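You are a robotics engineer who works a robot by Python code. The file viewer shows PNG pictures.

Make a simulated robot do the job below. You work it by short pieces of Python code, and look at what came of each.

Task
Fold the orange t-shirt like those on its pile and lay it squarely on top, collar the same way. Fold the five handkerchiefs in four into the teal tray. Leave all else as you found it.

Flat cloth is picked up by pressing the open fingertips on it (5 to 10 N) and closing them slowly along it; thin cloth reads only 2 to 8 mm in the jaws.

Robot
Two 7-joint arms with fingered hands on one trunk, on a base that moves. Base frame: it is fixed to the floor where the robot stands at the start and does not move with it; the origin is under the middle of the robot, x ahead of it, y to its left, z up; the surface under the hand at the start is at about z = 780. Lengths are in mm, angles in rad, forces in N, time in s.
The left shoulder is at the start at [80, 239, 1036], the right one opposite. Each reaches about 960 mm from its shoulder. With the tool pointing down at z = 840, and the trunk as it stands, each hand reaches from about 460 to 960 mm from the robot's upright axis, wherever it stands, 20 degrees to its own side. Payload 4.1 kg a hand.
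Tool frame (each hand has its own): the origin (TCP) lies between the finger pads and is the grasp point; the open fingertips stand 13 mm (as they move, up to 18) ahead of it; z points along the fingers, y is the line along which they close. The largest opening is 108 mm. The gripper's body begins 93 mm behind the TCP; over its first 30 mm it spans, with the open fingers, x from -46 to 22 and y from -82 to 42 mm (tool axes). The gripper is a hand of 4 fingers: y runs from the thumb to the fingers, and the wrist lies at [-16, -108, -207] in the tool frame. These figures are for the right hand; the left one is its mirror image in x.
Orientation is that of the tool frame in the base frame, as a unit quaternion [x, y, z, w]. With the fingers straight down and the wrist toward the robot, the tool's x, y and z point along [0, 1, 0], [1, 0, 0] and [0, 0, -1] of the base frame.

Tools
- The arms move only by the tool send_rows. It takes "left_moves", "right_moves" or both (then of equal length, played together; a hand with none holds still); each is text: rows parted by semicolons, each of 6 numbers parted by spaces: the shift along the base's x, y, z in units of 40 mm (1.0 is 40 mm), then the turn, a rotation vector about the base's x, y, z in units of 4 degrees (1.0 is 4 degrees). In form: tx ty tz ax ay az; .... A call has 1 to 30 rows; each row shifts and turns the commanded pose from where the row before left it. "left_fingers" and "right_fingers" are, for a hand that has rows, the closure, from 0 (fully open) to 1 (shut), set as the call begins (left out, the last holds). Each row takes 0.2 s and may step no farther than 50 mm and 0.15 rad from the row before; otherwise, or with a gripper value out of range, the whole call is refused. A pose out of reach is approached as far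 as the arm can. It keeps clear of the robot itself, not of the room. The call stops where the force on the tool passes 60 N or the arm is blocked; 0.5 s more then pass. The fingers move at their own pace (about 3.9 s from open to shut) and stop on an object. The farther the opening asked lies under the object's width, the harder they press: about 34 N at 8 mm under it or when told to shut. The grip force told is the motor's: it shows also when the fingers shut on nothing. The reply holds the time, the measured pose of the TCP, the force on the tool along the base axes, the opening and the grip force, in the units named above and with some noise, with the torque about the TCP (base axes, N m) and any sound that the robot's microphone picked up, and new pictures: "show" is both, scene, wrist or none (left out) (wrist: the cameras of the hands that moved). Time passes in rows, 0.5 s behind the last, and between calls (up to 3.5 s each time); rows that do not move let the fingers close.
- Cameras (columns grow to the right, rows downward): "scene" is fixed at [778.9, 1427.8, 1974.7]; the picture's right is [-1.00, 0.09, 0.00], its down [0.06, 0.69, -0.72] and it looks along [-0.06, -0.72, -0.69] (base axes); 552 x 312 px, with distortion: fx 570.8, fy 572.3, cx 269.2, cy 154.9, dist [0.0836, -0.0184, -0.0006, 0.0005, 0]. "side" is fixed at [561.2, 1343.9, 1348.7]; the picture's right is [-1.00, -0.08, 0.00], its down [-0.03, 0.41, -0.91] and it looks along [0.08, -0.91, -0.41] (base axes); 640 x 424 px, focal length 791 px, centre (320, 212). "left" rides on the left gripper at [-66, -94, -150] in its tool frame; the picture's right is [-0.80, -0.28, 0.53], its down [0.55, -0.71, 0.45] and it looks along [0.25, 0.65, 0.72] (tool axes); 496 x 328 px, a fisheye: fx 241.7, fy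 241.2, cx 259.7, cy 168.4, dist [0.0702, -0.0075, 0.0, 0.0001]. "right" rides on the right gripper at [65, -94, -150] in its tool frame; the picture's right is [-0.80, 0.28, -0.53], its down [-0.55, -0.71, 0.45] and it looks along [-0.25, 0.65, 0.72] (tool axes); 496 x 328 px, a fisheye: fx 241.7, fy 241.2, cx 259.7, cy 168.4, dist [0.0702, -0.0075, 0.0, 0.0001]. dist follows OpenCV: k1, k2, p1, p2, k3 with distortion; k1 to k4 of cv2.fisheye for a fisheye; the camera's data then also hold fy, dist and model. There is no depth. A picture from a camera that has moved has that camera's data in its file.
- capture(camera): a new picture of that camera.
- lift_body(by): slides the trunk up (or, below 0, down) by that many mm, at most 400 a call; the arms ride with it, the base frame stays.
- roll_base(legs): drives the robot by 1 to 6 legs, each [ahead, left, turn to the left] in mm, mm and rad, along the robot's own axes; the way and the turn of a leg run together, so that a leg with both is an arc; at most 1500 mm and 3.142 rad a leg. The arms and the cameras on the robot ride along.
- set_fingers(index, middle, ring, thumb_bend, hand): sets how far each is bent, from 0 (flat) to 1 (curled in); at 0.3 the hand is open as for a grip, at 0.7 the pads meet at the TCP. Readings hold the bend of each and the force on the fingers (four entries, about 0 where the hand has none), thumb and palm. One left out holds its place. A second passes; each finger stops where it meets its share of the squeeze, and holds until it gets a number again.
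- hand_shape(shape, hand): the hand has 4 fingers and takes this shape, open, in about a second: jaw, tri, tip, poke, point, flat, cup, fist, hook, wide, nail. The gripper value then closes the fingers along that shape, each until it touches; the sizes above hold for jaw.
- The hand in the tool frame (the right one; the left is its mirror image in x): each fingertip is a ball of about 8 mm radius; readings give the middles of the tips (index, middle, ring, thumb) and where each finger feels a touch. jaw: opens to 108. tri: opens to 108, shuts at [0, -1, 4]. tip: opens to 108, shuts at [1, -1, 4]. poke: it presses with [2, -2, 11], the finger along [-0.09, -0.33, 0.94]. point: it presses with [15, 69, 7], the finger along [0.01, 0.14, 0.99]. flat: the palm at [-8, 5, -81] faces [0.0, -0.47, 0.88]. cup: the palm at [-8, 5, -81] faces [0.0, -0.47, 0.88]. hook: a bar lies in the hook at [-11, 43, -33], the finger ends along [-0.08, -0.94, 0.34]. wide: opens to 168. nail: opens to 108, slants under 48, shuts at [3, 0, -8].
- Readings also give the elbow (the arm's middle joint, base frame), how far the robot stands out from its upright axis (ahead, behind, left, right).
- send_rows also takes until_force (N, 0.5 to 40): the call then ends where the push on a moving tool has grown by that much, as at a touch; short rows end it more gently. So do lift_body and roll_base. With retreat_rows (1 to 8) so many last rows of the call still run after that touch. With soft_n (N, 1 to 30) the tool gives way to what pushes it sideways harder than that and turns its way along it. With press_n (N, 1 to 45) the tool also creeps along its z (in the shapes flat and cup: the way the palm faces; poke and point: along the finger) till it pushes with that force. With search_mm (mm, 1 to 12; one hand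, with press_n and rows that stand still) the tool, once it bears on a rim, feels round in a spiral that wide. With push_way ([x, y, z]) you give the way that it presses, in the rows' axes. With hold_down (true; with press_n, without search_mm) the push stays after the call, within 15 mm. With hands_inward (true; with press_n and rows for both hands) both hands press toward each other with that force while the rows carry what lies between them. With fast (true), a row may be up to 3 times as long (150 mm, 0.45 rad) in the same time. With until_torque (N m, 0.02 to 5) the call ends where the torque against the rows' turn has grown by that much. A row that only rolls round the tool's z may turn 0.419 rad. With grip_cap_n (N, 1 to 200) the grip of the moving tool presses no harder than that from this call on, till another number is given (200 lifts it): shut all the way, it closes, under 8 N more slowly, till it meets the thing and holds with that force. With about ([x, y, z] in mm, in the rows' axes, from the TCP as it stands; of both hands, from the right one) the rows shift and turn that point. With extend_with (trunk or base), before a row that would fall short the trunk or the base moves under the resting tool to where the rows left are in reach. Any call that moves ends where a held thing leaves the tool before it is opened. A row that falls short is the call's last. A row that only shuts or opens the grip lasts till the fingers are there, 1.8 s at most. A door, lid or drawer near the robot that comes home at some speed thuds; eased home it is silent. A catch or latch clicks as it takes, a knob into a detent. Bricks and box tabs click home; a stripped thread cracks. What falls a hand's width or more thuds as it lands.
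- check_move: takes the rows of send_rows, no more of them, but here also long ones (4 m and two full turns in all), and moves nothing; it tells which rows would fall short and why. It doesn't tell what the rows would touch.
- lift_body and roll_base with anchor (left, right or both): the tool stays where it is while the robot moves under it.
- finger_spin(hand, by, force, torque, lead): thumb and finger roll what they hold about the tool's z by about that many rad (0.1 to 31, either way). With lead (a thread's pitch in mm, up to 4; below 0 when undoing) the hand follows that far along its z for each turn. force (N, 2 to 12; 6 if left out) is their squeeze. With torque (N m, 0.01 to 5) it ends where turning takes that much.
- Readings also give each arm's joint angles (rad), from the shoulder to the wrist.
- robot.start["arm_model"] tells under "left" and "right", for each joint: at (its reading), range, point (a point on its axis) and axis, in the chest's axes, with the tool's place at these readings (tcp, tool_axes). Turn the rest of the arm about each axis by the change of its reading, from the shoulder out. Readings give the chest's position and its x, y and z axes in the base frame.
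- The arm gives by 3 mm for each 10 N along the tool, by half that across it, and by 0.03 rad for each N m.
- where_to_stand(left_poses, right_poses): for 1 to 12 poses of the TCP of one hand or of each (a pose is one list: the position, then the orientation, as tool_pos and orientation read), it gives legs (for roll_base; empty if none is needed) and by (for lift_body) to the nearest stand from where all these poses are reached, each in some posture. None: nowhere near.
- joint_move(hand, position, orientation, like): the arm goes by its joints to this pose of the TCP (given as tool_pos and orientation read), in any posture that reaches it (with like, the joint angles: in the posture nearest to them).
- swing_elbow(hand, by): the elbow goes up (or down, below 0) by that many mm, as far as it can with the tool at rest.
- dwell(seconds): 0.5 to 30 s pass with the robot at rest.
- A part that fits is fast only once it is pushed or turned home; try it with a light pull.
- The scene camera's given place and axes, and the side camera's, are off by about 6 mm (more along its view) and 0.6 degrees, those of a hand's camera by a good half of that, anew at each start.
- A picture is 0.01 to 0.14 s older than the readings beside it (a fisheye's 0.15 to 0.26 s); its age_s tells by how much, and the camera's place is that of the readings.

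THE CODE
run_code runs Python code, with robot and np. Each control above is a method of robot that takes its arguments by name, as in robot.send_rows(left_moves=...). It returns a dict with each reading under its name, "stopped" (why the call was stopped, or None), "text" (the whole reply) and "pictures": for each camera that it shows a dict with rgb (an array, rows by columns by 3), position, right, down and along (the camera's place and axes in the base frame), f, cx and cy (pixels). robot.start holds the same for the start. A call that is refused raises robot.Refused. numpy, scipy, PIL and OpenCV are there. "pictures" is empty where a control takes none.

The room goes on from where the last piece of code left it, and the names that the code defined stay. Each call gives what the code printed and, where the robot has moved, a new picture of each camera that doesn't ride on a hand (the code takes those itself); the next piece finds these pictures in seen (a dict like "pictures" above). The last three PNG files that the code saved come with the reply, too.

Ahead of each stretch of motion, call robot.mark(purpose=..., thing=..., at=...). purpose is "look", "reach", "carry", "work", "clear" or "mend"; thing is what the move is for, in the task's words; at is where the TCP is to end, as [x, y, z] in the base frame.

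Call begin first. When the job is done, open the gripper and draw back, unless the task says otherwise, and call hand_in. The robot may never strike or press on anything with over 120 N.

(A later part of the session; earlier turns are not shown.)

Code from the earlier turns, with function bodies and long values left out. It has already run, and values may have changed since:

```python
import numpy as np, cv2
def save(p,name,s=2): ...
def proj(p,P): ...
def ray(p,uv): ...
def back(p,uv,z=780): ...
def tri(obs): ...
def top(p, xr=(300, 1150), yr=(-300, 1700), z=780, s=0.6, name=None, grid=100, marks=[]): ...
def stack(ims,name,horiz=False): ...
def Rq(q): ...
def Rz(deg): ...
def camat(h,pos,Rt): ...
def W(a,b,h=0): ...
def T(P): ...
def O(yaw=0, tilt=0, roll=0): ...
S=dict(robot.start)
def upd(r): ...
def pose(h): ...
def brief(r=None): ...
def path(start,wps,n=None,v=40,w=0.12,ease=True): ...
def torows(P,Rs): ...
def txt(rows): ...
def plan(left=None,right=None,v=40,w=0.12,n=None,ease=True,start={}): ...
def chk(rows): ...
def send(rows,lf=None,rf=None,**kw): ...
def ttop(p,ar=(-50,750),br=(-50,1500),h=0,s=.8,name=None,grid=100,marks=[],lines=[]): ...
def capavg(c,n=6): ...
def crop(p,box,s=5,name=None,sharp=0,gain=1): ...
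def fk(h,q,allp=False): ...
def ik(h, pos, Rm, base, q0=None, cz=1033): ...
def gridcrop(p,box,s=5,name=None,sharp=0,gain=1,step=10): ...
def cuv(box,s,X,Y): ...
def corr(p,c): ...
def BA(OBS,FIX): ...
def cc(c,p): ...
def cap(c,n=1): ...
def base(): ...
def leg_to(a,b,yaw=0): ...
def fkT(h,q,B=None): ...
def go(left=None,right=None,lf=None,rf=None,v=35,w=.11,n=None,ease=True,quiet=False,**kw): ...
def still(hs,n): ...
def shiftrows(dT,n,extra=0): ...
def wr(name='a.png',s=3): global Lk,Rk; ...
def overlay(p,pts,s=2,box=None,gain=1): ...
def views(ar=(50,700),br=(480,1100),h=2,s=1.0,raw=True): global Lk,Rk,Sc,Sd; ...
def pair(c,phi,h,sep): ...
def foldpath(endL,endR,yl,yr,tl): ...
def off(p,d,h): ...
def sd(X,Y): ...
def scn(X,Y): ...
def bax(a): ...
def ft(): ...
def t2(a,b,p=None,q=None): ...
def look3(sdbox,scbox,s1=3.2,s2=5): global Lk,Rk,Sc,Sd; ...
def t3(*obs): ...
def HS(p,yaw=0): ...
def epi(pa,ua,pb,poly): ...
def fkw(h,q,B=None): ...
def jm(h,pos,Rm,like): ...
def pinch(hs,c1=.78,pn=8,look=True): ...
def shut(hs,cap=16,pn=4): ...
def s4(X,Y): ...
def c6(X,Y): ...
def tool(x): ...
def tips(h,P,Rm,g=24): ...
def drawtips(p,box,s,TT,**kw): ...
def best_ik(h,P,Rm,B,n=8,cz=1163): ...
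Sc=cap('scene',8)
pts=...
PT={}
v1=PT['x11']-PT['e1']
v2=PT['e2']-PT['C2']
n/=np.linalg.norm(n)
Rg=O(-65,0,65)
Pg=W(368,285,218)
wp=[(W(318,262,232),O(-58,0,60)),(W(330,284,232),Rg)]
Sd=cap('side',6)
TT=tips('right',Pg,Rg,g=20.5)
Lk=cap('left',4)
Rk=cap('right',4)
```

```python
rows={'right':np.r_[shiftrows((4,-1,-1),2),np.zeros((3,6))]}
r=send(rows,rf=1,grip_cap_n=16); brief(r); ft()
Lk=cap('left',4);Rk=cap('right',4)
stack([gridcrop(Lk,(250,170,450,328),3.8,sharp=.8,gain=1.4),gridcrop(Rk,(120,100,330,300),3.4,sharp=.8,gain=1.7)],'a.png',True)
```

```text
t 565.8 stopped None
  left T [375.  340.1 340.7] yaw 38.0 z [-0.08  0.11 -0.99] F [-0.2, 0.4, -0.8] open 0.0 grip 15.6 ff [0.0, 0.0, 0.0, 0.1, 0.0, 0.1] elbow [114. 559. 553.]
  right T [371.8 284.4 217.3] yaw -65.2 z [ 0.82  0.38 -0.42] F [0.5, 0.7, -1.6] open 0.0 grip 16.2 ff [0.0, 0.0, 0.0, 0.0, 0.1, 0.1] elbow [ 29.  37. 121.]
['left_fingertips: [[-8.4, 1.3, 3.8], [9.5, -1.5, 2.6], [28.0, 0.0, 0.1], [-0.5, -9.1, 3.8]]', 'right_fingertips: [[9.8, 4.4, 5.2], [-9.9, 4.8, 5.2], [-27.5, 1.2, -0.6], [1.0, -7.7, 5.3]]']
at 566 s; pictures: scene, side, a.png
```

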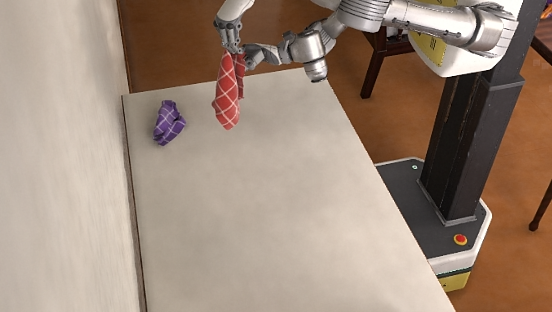

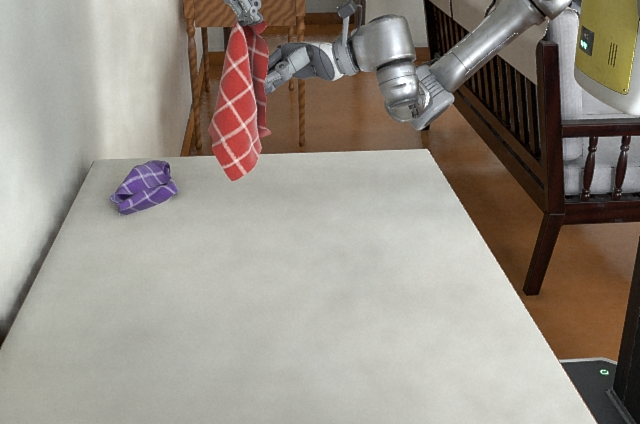

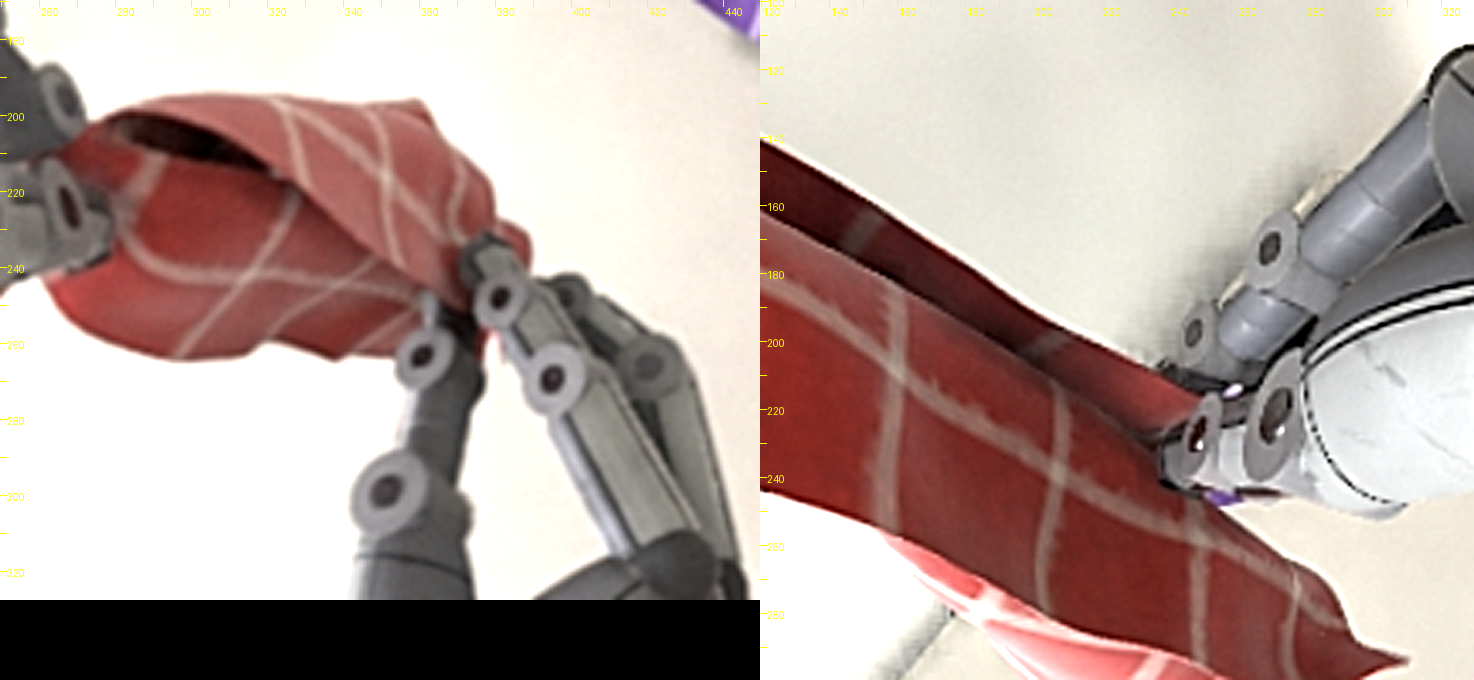

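```python
robot.mark(purpose='work',thing='red handkerchief',at=W(250,466,270).tolist())
go(left=[(W(345,385,335),O(22,0,6)),(W(295,440,298),O(4,0,4)),(W(250,466,272),O(-5,0,4))],
   right=[(W(338,270,252),O(-36,0,42)),(W(293,286,272),O(-10,0,16)),(W(250,298,272),O(5,0,0))],v=24,w=.1)
print(np.round(S['right_joint angles'],2))
look3((270,40,420,270),(220,20,350,170),s1=3.2,s2=5)
```

```text
20 rows
t 570.4 stopped None
  left T [249.2 466.9 271.3] yaw -4.7 z [ 0.    0.07 -1.  ] F [0.2, -1.0, -0.3] open 0.0 grip 15.8 ff [0.0, 0.0, 0.0, 0.1, 0.0, 0.1] elbow [ 20. 797. 517.]
  right T [249.2 299.1 271.5] yaw 5.4 z [-0. -0. -1.] F [0.9, 1.7, -3.7] open 0.0 grip 15.7 ff [0.0, 0.0, 0.0, 0.0, 0.0, 0.1] elbow [120. -59. 396.]
[ 1.42  0.7  -1.08  2.2   0.99 -1.74  1.57]
at 571 s; pictures: scene, side, a.png, c.png
```

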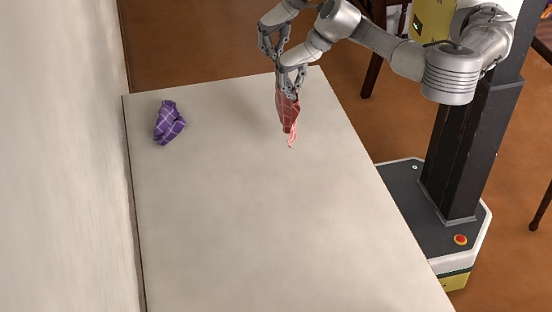

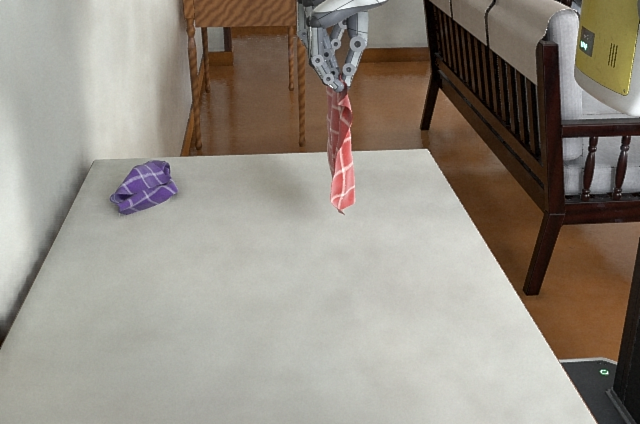

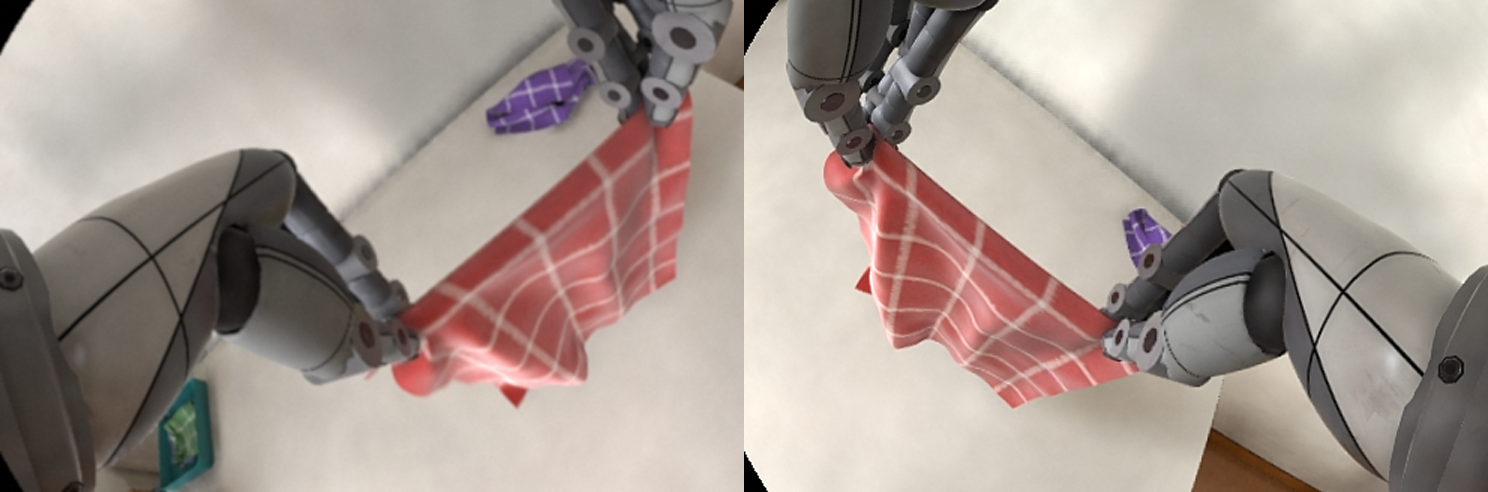

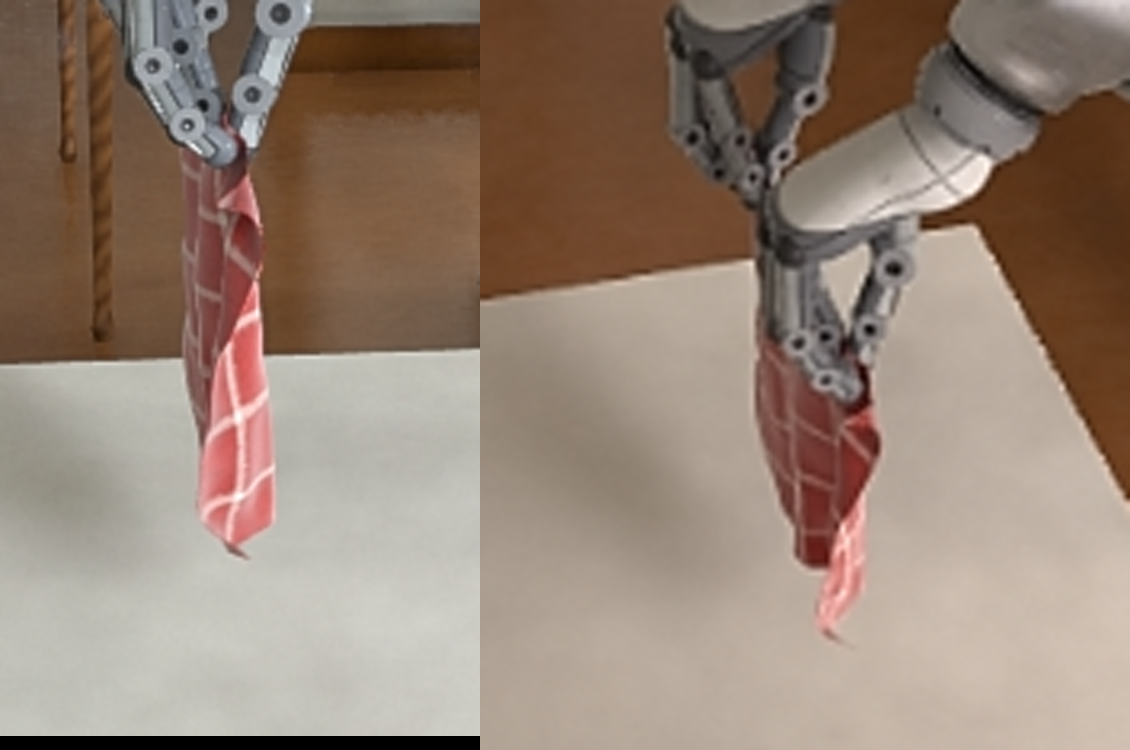

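```python
Lk=cap('left',5);Rk=cap('right',5)
stack([gridcrop(Lk,(235,50,475,290),3.1,sharp=.8,gain=1.15),gridcrop(Rk,(40,70,280,290),3.1,sharp=.8,gain=1.3)],'a.png',True)
pts={'C4':[(Lk,(344,271)),(Rk,(73.5,193)),(Sd,(347,214)),(Sc,(293.5,148))],
'C3':[(Lk,(450,185)),(Rk,(180,271))],
'lobe':[(Lk,(390,254)),(Rk,(99,231))],
'valley':[(Lk,(395,221)),(Rk,(126,222))],
'top3':[(Lk,(344,148)),(Rk,(160,146))],
'top2':[(Lk,(394,103)),(Rk,(207,187))],
'top4':[(Lk,(293,190)),(Rk,(114,110))],
'C2':[(Lk,(461,62)),(Sd,(333,62))],
}
for n,o in pts.items(): print(n,t3(*o))
```

```text
C4 ([231.2, 478.2, 72.0], [6.1, 3.4, 2.1, 7.9])
C3 ([232.6, 292.4, 61.6], [1.4, 1.4])
lobe ([206.7, 414.3, 90.1], [1.2, 1.2])
valley ([222.3, 387.3, 150.3], [2.1, 2.1])
top3 ([244.9, 388.5, 280.6], [1.5, 1.5])
top2 ([241.0, 346.0, 285.1], [0.1, 0.1])
top4 ([246.2, 432.5, 278.1], [1.0, 1.0])
C2 ([239.0, 275.6, 258.3], [6.0, 6.0])
at 574 s; pictures: a.png
```

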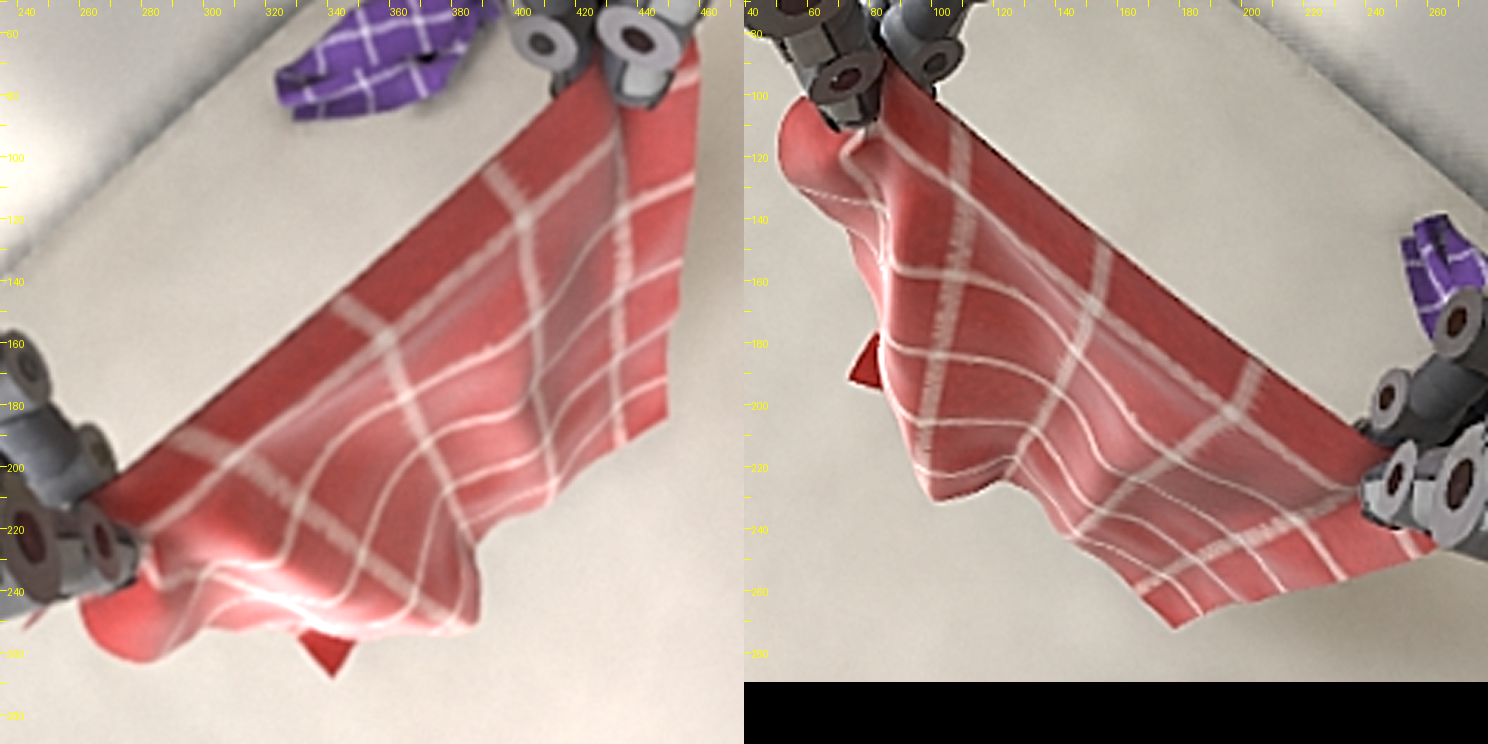

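```python
for (yl,rl,yr,rr) in [(-12,25,12,5),(-15,32,15,10),(-20,40,20,15),(-8,20,8,5)]:
    c=chk(plan(left=[(W(250,465,262),O(yl,0,rl))],right=[(W(250,299,262),O(yr,0,rr))],n=6)); print(yl,rl,yr,rr,c[:260].replace('\n',' | '))
    Pl,Rl,Pr,Rr=W(250,465,262),O(yl,0,rl),W(250,299,262),O(yr,0,rr)
    cl=Pl+Rl@[-66,-94,-150]; cr=Pr+Rr@[65,-94,-150]; wl=Pl+Rl@[16,-108,-207]; wr_=Pr+Rr@[-16,-108,-207]
    print('   cam-cam',np.linalg.norm(cl-cr).round(),'camL-wristR',np.linalg.norm(cl-wr_).round(),'camR-wristL',np.linalg.norm(cr-wl).round(),'wr-wr',np.linalg.norm(wl-wr_).round())
```

```text
-12 25 12 5 every row is in reach | left fingertips at the last pose, as now bent (base frame): [[628.0, 238.0, 1037.0], [626.0, 254.0, 1045.0], [628.0, 269.0, 1056.0], [618.0, 245.0, 1040.0]] | right fingertips at the last pose, as now bent (base frame): [[654.0, 93.0, 1040.
   cam-cam 60.0 camL-wristR 156.0 camR-wristL 96.0 wr-wr 174.0
-15 32 15 10 every row is in reach | left fingertips at the last pose, as now bent (base frame): [[627.0, 239.0, 1036.0], [627.0, 254.0, 1046.0], [629.0, 267.0, 1059.0], [618.0, 246.0, 1040.0]] | right fingertips at the last pose, as now bent (base frame): [[653.0, 93.0, 1042.
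   cam-cam 86.0 camL-wristR 179.0 camR-wristL 97.0 wr-wr 184.0
-20 40 20 15 every row is in reach | left fingertips at the last pose, as now bent (base frame): [[627.0, 240.0, 1036.0], [628.0, 254.0, 1047.0], [631.0, 265.0, 1062.0], [618.0, 247.0, 1040.0]] | right fingertips at the last pose, as now bent (base frame): [[652.0, 93.0, 1043.
   cam-cam 121.0 camL-wristR 212.0 camR-wristL 110.0 wr-wr 204.0
-8 20 8 5 every row is in reach | left fingertips at the last pose, as now bent (base frame): [[628.0, 237.0, 1037.0], [625.0, 254.0, 1044.0], [626.0, 270.0, 1053.0], [618.0, 244.0, 1040.0]] | right fingertips at the last pose, as now bent (base frame): [[655.0, 93.0, 1040.
   cam-cam 47.0 camL-wristR 144.0 camR-wristL 100.0 wr-wr 175.0
at 577 s; pictures: scene, side
```

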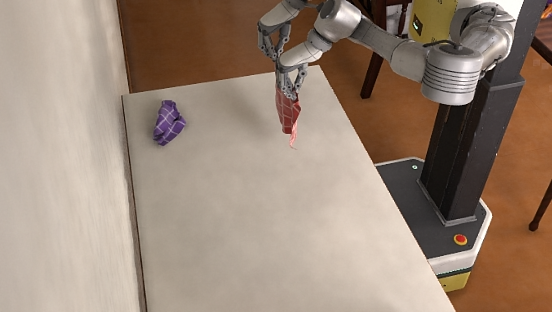

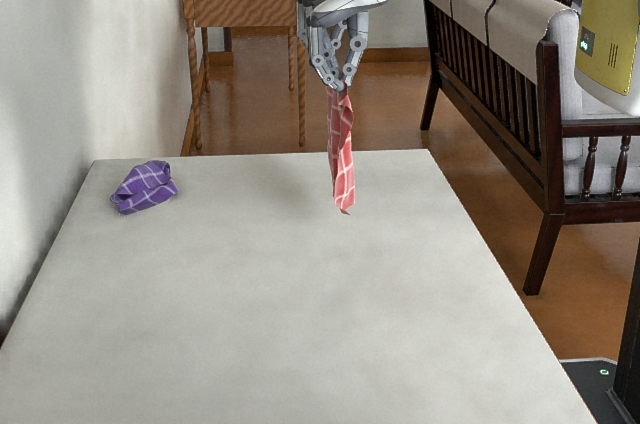

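```python
robot.mark(purpose='work',thing='red handkerchief',at=W(460,500,24).tolist())
pth=[(175,250,-5,0,168),(150,222,-5,0,168),(165,198,-6,0,168),(210,160,-12,0,167),(265,112,-22,-2,165),(320,66,-32,-5,163),(380,36,-40,-8,161),(460,25,-42,-8,160)]
Lp=[(W(a,338+s,h),O(y,t,0)) for a,h,y,t,s in pth]; Rp=[(W(a,338,h-(0 if h>50 else 3)),O(5,t,0)) for a,h,y,t,s in pth]
go(left=Lp,right=Rp,v=24)
views(ar=(150,550),br=(220,620),h=2,s=1.6)
```

```text
Traceback (most recent call last):
  File "code203", line 4, in <module>
    go(left=Lp,right=Rp,v=24)
    ~~^^^^^^^^^^^^^^^^^^^^^^^
  File "code15", line 4, in go
    if not c.startswith('every row is in reach'): raise RuntimeError(c)
                                                  ^^^^^^^^^^^^^^^^^^^^^
RuntimeError: left hand would fall short: row 4, 5, 6 (row 4: joint 4 at its end (1 is at the shoulder); short by 17.0 mm and 0.017 rad; another posture of the arm reaches the last pose; with extend_with the robot looks for a place from which the rows are in reach)
left fingertips at the last pose, as now bent (base frame): [[825.0, 304.0, 803.0], [833.0, 320.0, 803.0], [844.0, 335.0, 807.0], [820.0, 315.0, 804.0]]
right fingertips at the last pose, as now bent (base frame): [[855.0, 165.0, 799.0], [861.0, 145.0, 799.0], [861.0, 127.0, 805.0], [850.0, 154.0, 801.0]]
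at 577 s; pictures: scene, side
```

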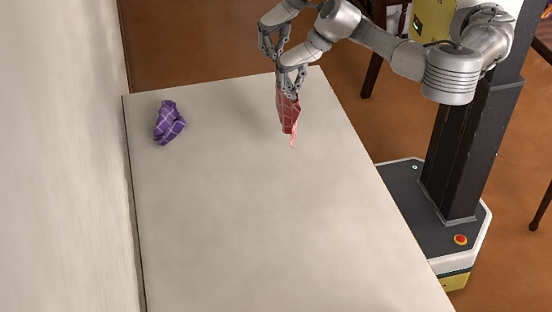

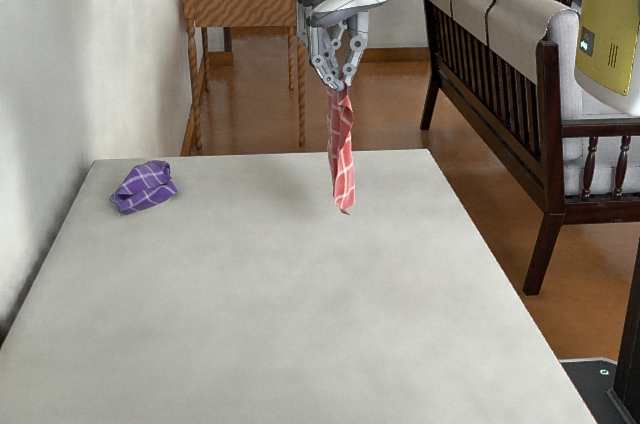

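```python
pth=[(205,245,-5,0,168),(195,218,-5,0,168),(210,192,-7,0,168),(248,156,-13,0,167),(295,110,-22,-2,165),(345,66,-32,-5,163),(400,36,-40,-8,161),(470,25,-42,-8,160)]
Lp=[(W(a,338+s,h),O(y,t,0)) for a,h,y,t,s in pth]; Rp=[(W(a,338,h-(0 if h>50 else 3)),O(5,t,0)) for a,h,y,t,s in pth]
go(left=Lp,right=Rp,v=24)
views(ar=(150,550),br=(220,620),h=2,s=1.6)
```

```text
22 rows
t 583.0 stopped None
  left T [470.6 496.1  25. ] yaw -42.2 z [-0.1   0.09 -0.99] F [-0.3, 0.7, -1.0] open 0.0 grip 16.5 ff [0.2, 0.1, 0.0, 0.0, 0.1, 0.1] elbow [125. 660. 399.]
  right T [470.8 336.7  21.9] yaw 4.7 z [-0.14 -0.01 -0.99] F [1.9, -0.1, -3.0] open 0.0 grip 16.5 ff [0.0, 0.0, 0.0, 0.0, 0.0, 0.1] elbow [131.  92. 305.]
at 583 s; pictures: scene, side, a.png, b.png
```

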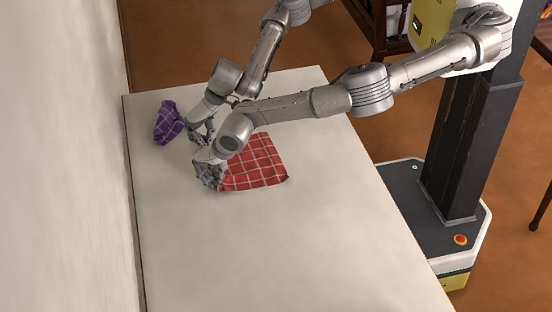

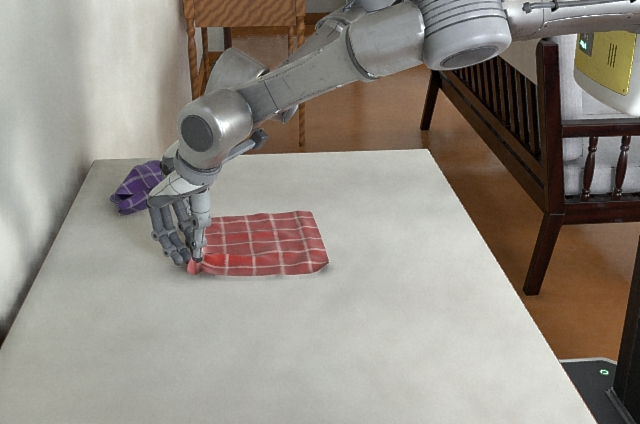

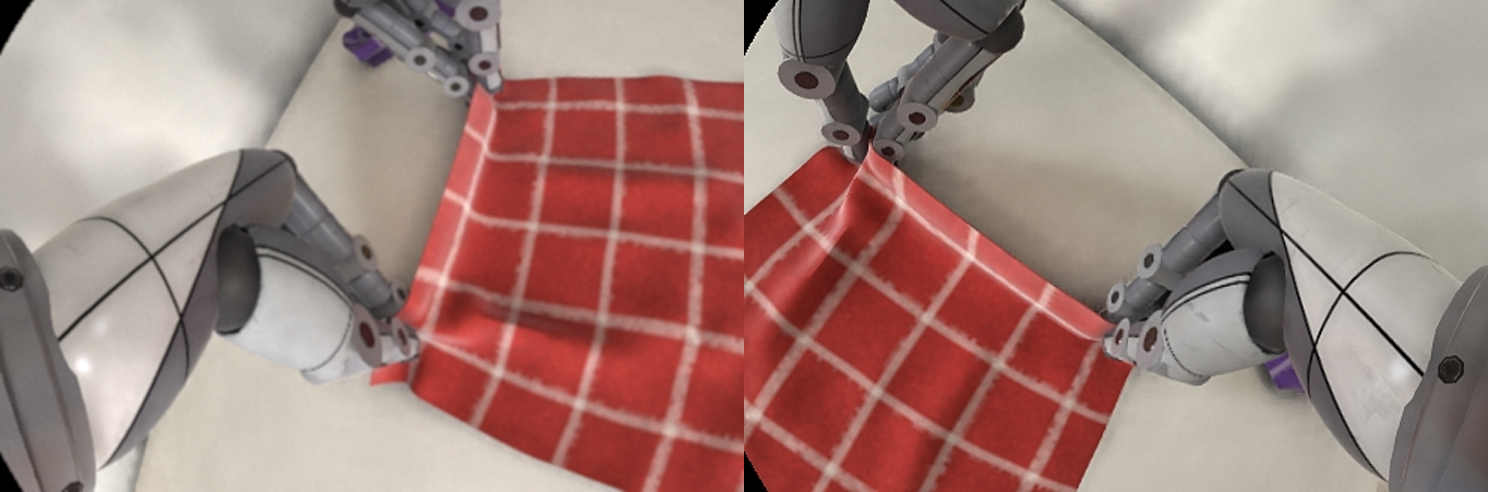

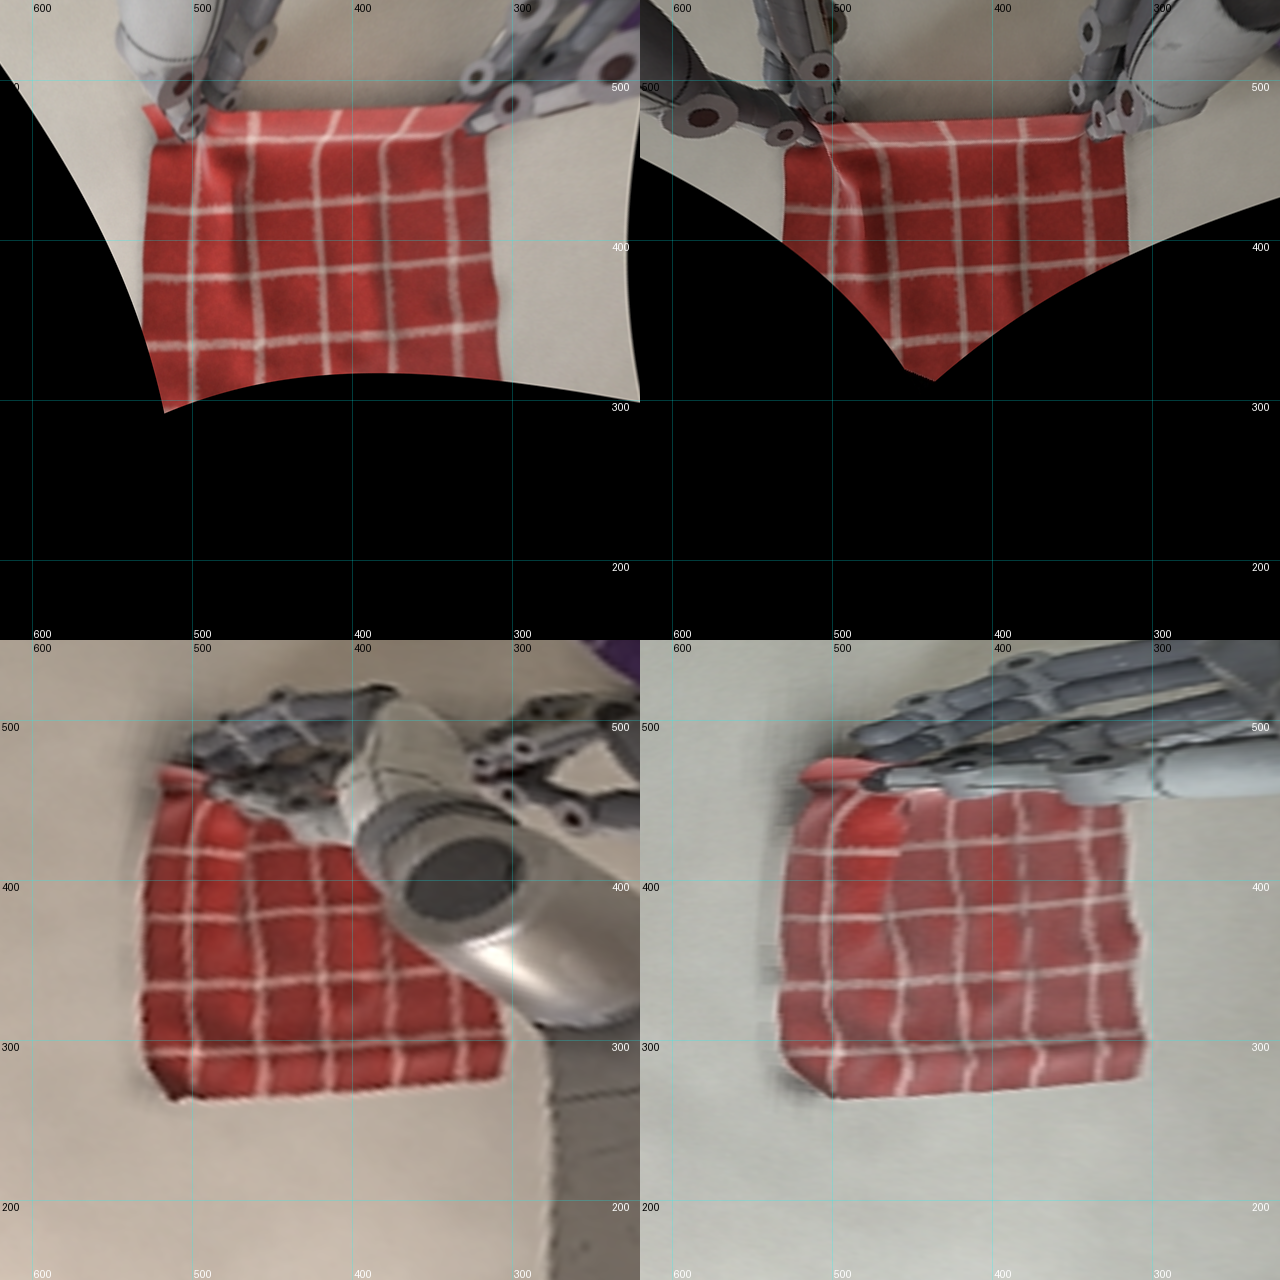

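```python
robot.mark(purpose='clear',thing='red handkerchief',at=W(470,500,75).tolist())
go(left=[(W(512,498,19),O(-25,-6))],right=[(W(514,337,17),O(5,-6))],lf=.6,rf=.6,n=9,ease=False)
go(left=[(W(510,500,55),O(-18,-3)),(W(430,502,80),O(-6,0))],right=[(W(512,337,55),O(5,-3)),(W(435,336,80),O(6,0))],v=30)
views(ar=(200,550),br=(240,600),h=2,s=1.8)
stack([gridcrop(Sd,(160,195,340,290),4.2,sharp=.6),gridcrop(Sc,(190,115,300,205),5.5,sharp=.6)],'c.png',True)
```

```text
9 rows
t 585.6 stopped None
  left T [512.7 498.3  18. ] yaw -24.8 z [-0.1   0.05 -0.99] F [-0.7, 1.3, -1.2] open 42.0 grip 0.1 ff [0.0, 0.0, 0.1, 0.0, 0.0, 0.1] elbow [136. 619. 392.]
  right T [516.9 337.8  17.7] yaw 5.0 z [-0.11 -0.01 -0.99] F [1.0, -1.1, -1.1] open 43.2 grip 0.0 ff [0.0, 0.0, 0.0, 0.1, 0.1, 0.0] elbow [112. 193. 302.]
5 rows
t 587.7 stopped None
  left T [429.2 501.6  80.9] yaw -6.3 z [ 0.  0. -1.] F [0.6, 1.9, -0.9] open 42.0 grip 0.0 ff [0.0, 0.0, 0.1, 0.0, 0.0, 0.0] elbow [ 96. 706. 484.]
  right T [431.9 335.6  80.7] yaw 6.2 z [ 0.01 -0.01 -1.  ] F [2.3, 0.3, -0.7] open 43.2 grip 0.0 ff [0.0, 0.0, 0.1, 0.1, 0.0, 0.0] elbow [131.  24. 316.]
at 588 s; pictures: scene, side, a.png, b.png, c.png
```

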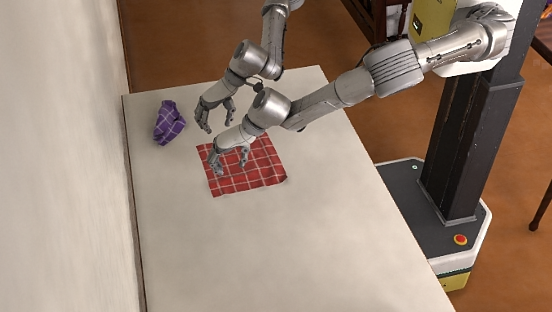

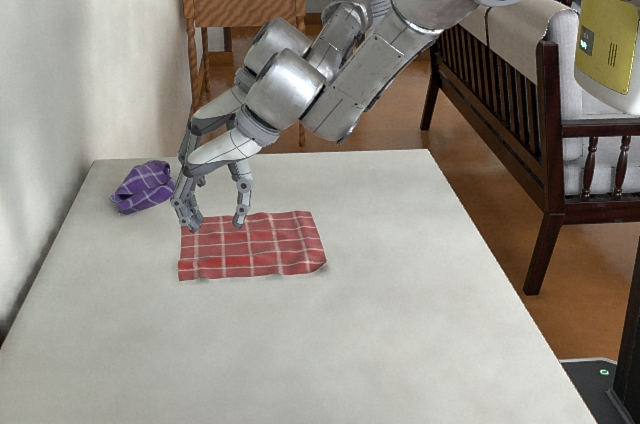

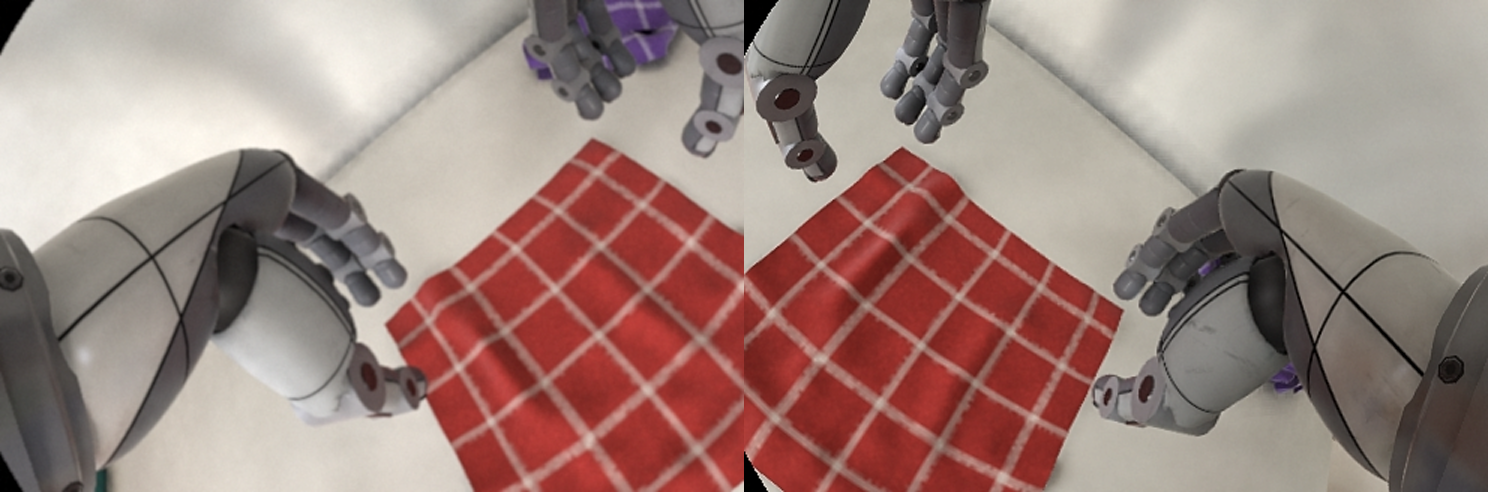

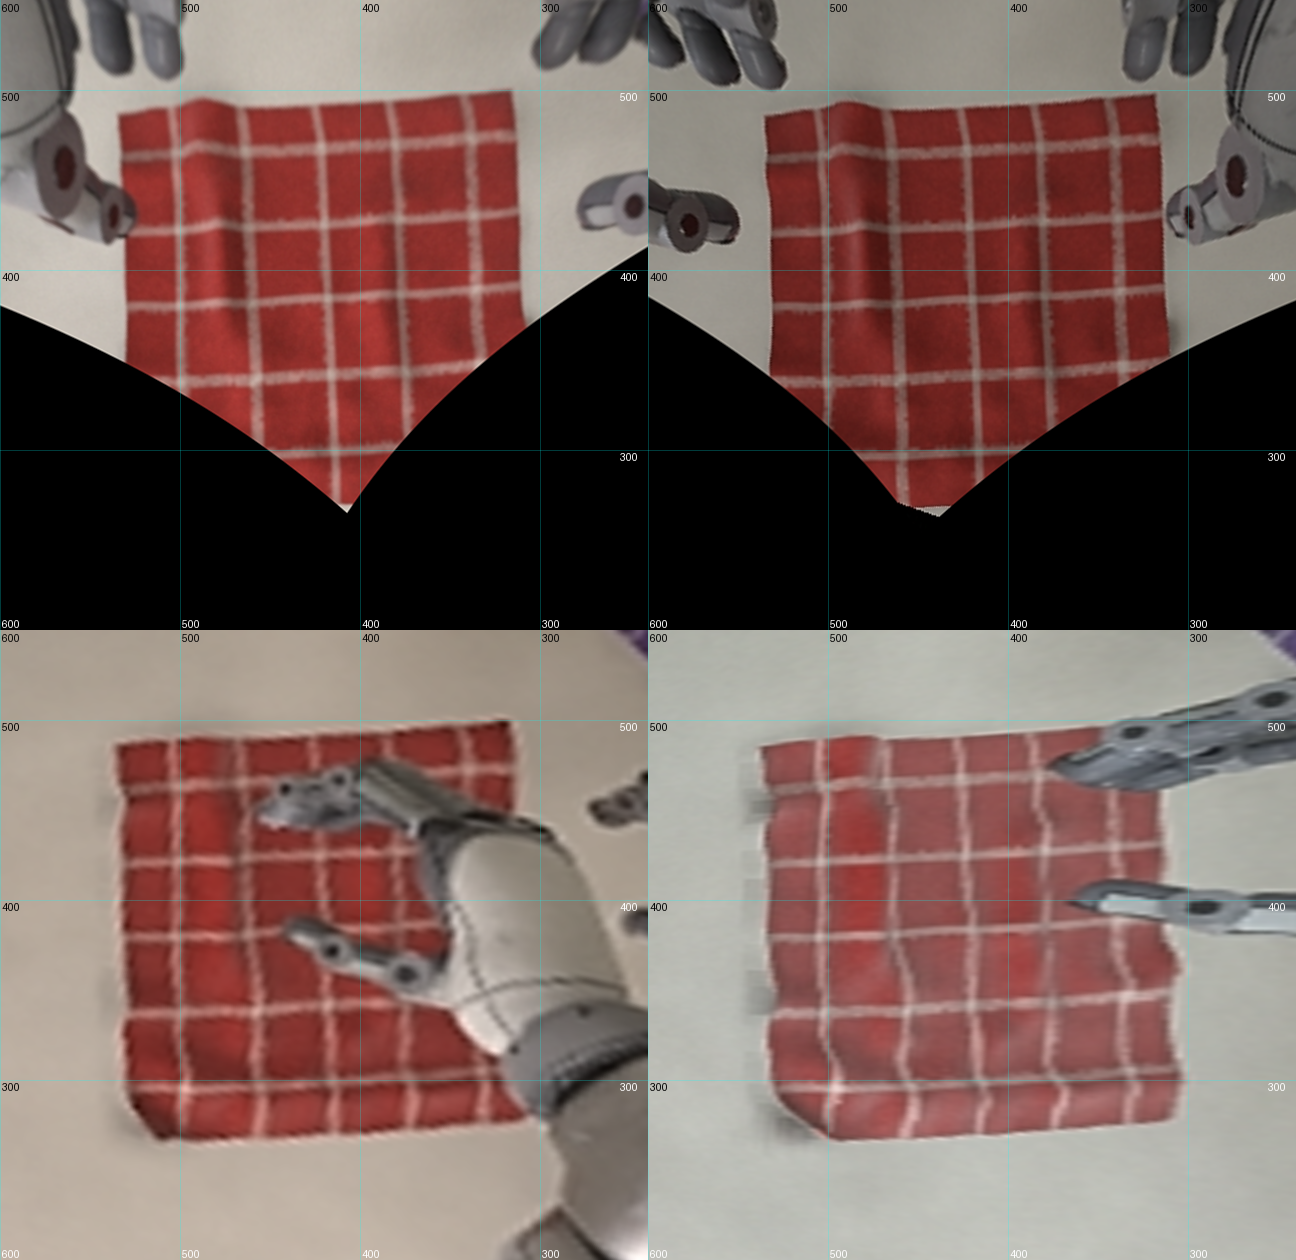

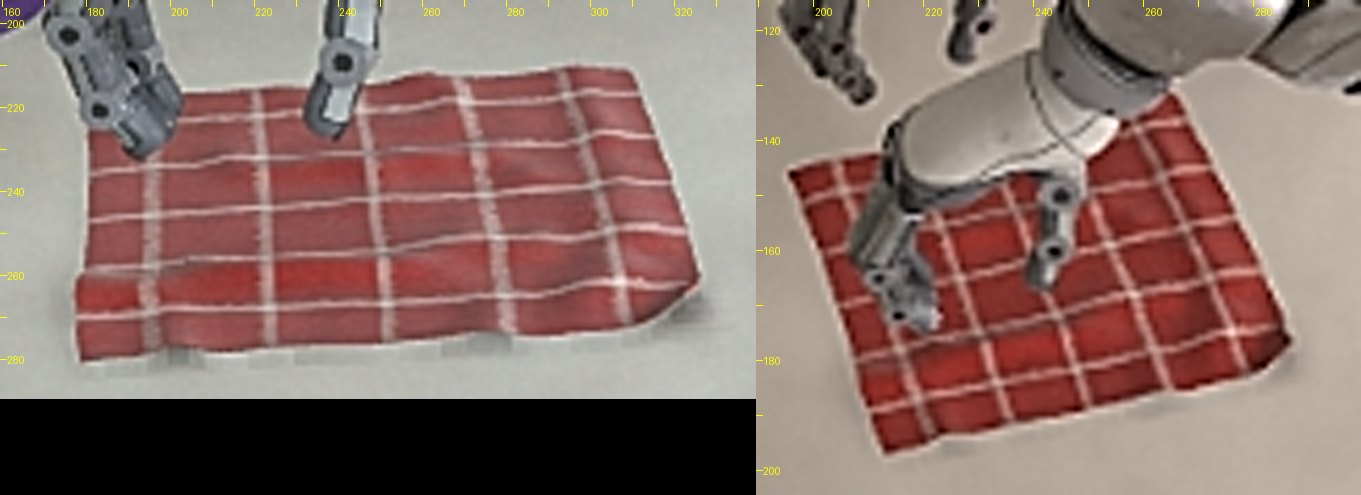

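```python
robot.mark(purpose='reach',thing='red handkerchief',at=W(377,503,14).tolist())
go(left=[(W(380,503,48),O(-2,-.3)),(W(377,503,14),O(-2,-.3))],right=[(W(389,339,48),O(8,-.3)),(W(386,339,14),O(8,-.3))],lf=.6,rf=.6,v=25)
hs=['left','right']
r=send(still(hs,3),press_n=8); brief(r); ft()
r=send(still(hs,8),lf=1,rf=1,press_n=7,grip_cap_n=6); brief(r); ft()
wr('a.png')
Sd=cap('side',5);Sc=cap('scene',5)
stack([gridcrop(Sd,(160,195,340,290),4.2,sharp=.6),gridcrop(Sc,(190,115,300,205),5.5,sharp=.6)],'c.png',True)
```

```text
5 rows
t 589.8 stopped None
  left T [377.7 503.7  13.7] yaw -1.9 z [ 0.  0. -1.] F [0.7, 1.6, -0.5] open 42.0 grip 0.1 ff [0.0, 0.0, 0.0, 0.0, 0.0, 0.0] elbow [ 91. 732. 430.]
  right T [386.2 338.6  13.8] yaw 7.6 z [-0.01 -0.   -1.  ] F [0.5, -1.7, -1.8] open 43.2 grip 0.0 ff [0.0, 0.0, 0.0, 0.0, 0.0, 0.0] elbow [116.  10. 269.]
t 590.6 stopped None
  left T [377.7 503.4  11.8] yaw -1.7 z [ 0.01 -0.   -1.  ] F [0.8, 2.7, 7.1] open 42.5 grip 0.0 ff [0.1, 0.1, 0.0, 0.0, 0.8, 0.0] elbow [ 91. 732. 425.]
  right T [385.9 338.8  10. ] yaw 7.6 z [-0.  0. -1.] F [1.4, -1.0, 9.3] open 43.8 grip 0.0 ff [0.0, 0.0, 0.0, 0.1, 0.2, 0.0] elbow [115.  12. 265.]
['left_fingertips: [[-9.1, 28.8, 5.6], [9.9, 28.8, 4.5], [28.4, 30.5, 0.1], [2.2, -30.3, 3.3]]', 'left_touch: [-, -, -, [-1.4, -33.1, 12.0]]', 'right_fingertips: [[9.6, 29.3, 3.9], [-10.0, 29.0, 3.6], [-26.7, 30.2, 0.0], [-1.5, -29.8, 3.1]]']
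t 594.9 stopped None
  left T [378.1 502.9  12.7] yaw -1.9 z [-0. -0. -1.] F [0.2, 0.8, 7.0] open 0.0 grip 6.4 ff [0.1, 0.1, 0.0, 0.1, 0.2, 0.0] elbow [ 92. 731. 427.]
  right T [386.1 339.   11.4] yaw 7.6 z [-0.01  0.   -1.  ] F [1.9, 0.7, 6.4] open 0.0 grip 6.3 ff [0.0, 0.0, 0.1, 0.1, 0.0, 0.0] elbow [115.  12. 266.]
['left_fingertips: [[-9.1, 1.5, 4.0], [8.7, 2.4, 4.9], [29.0, -0.4, -0.2], [0.0, -13.0, 4.2]]', 'right_fingertips: [[8.8, 3.4, 6.0], [-9.3, 3.5, 5.4], [-26.8, 0.6, -0.2], [0.6, -11.0, 4.6]]']
at 595 s; pictures: scene, side, a.png, c.png
```

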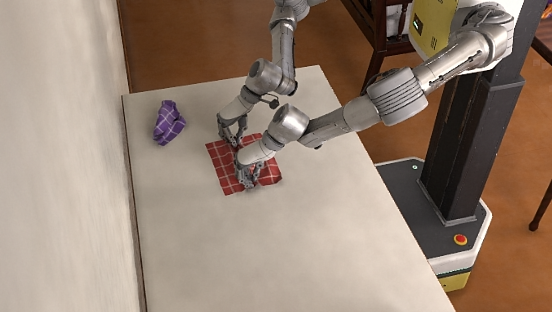

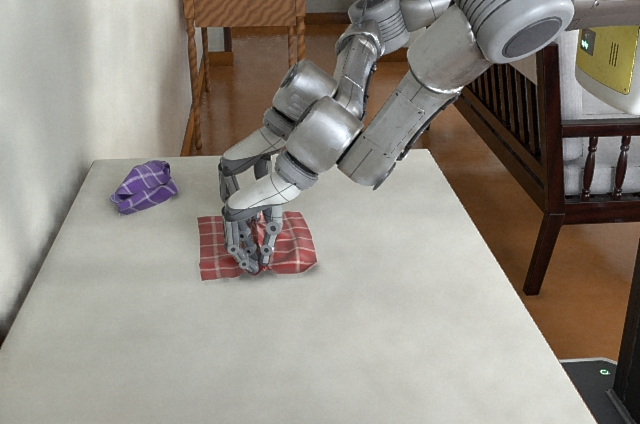

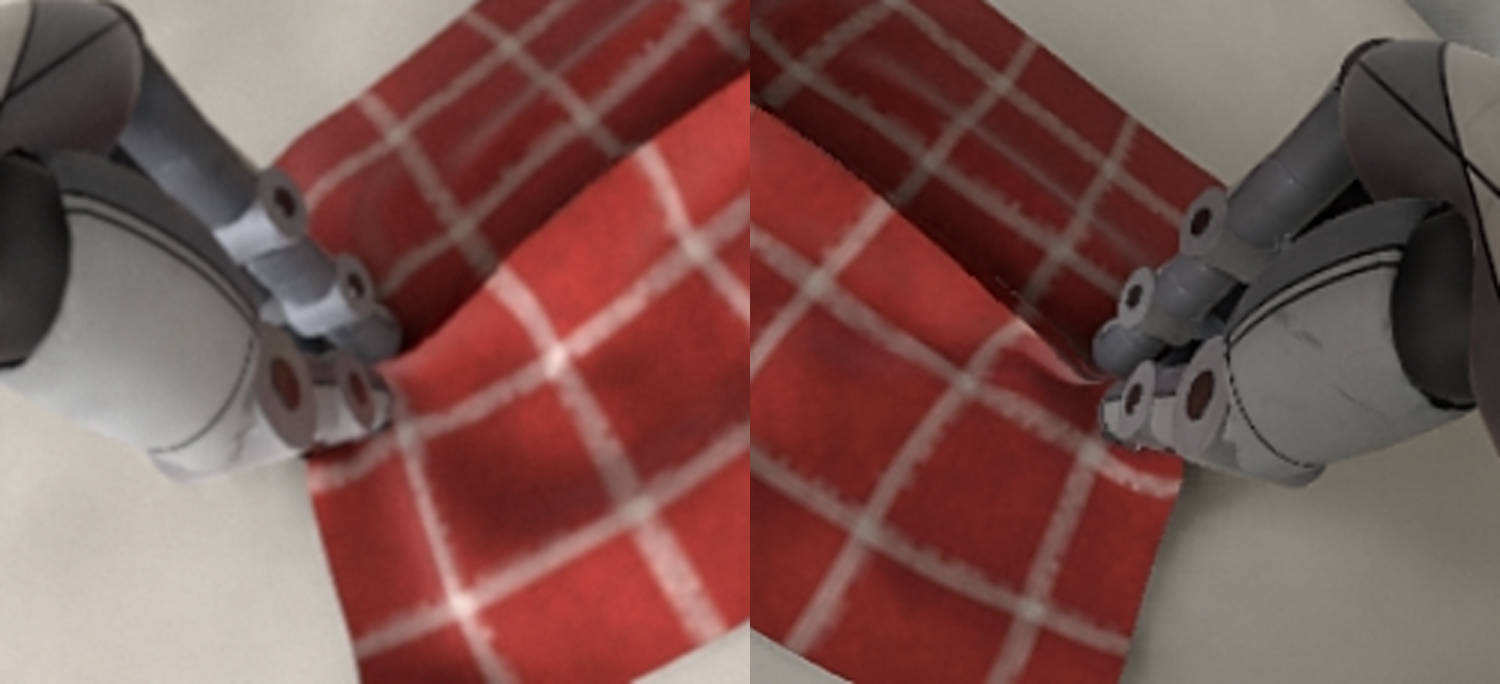

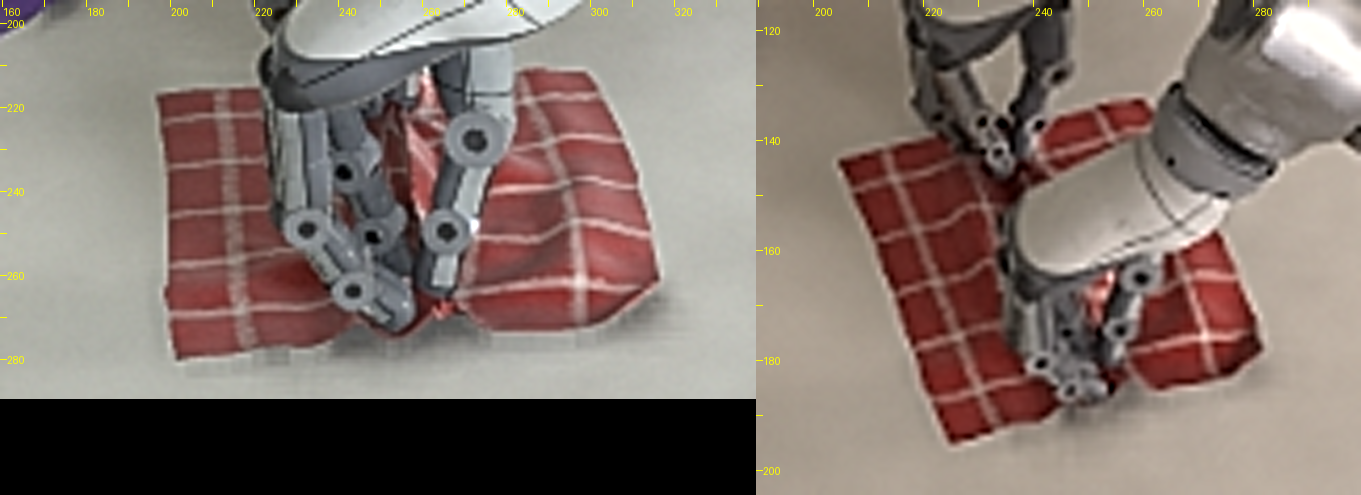

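```python
robot.mark(purpose='work',thing='red handkerchief',at=W(385,503,122).tolist())
rows=plan(left=[(W(379,503,60),O(-2,-.3)),(W(388,504,122),O(-5,-.3))],right=[(W(387,339,60),O(8,-.3)),(W(388,339,122),O(5,-.3))],n=10)
rows={h:np.r_[np.zeros((2,6)),x] for h,x in rows.items()}
r=send(rows,lf=1,rf=1,grip_cap_n=16); brief(r); ft()
look3((180,120,330,300),(190,90,300,210),s1=4,s2=6)
```

```text
t 598.0 stopped None
  left T [387.9 504.5 118.4] yaw -4.7 z [-0.01  0.   -1.  ] F [-1.0, -0.9, -1.0] open 0.0 grip 15.9 ff [0.0, 0.0, 0.1, 0.0, 0.1, 0.1] elbow [ 72. 734. 512.]
  right T [388.  338.5 118.6] yaw 5.4 z [-0.01  0.   -1.  ] F [0.7, -0.8, -1.6] open 0.0 grip 16.8 ff [0.1, 0.0, 0.1, 0.1, 0.0, 0.0] elbow [130.   2. 325.]
['left_fingertips: [[-12.2, 0.8, 3.2], [9.9, 1.0, 6.0], [29.0, -0.4, -0.2], [-1.4, -10.7, 4.0]]', 'right_fingertips: [[10.9, 2.0, 3.9], [-9.3, 3.5, 5.4], [-26.8, 0.6, -0.2], [1.0, -9.2, 4.0]]']
at 598 s; pictures: scene, side, a.png, c.png
```

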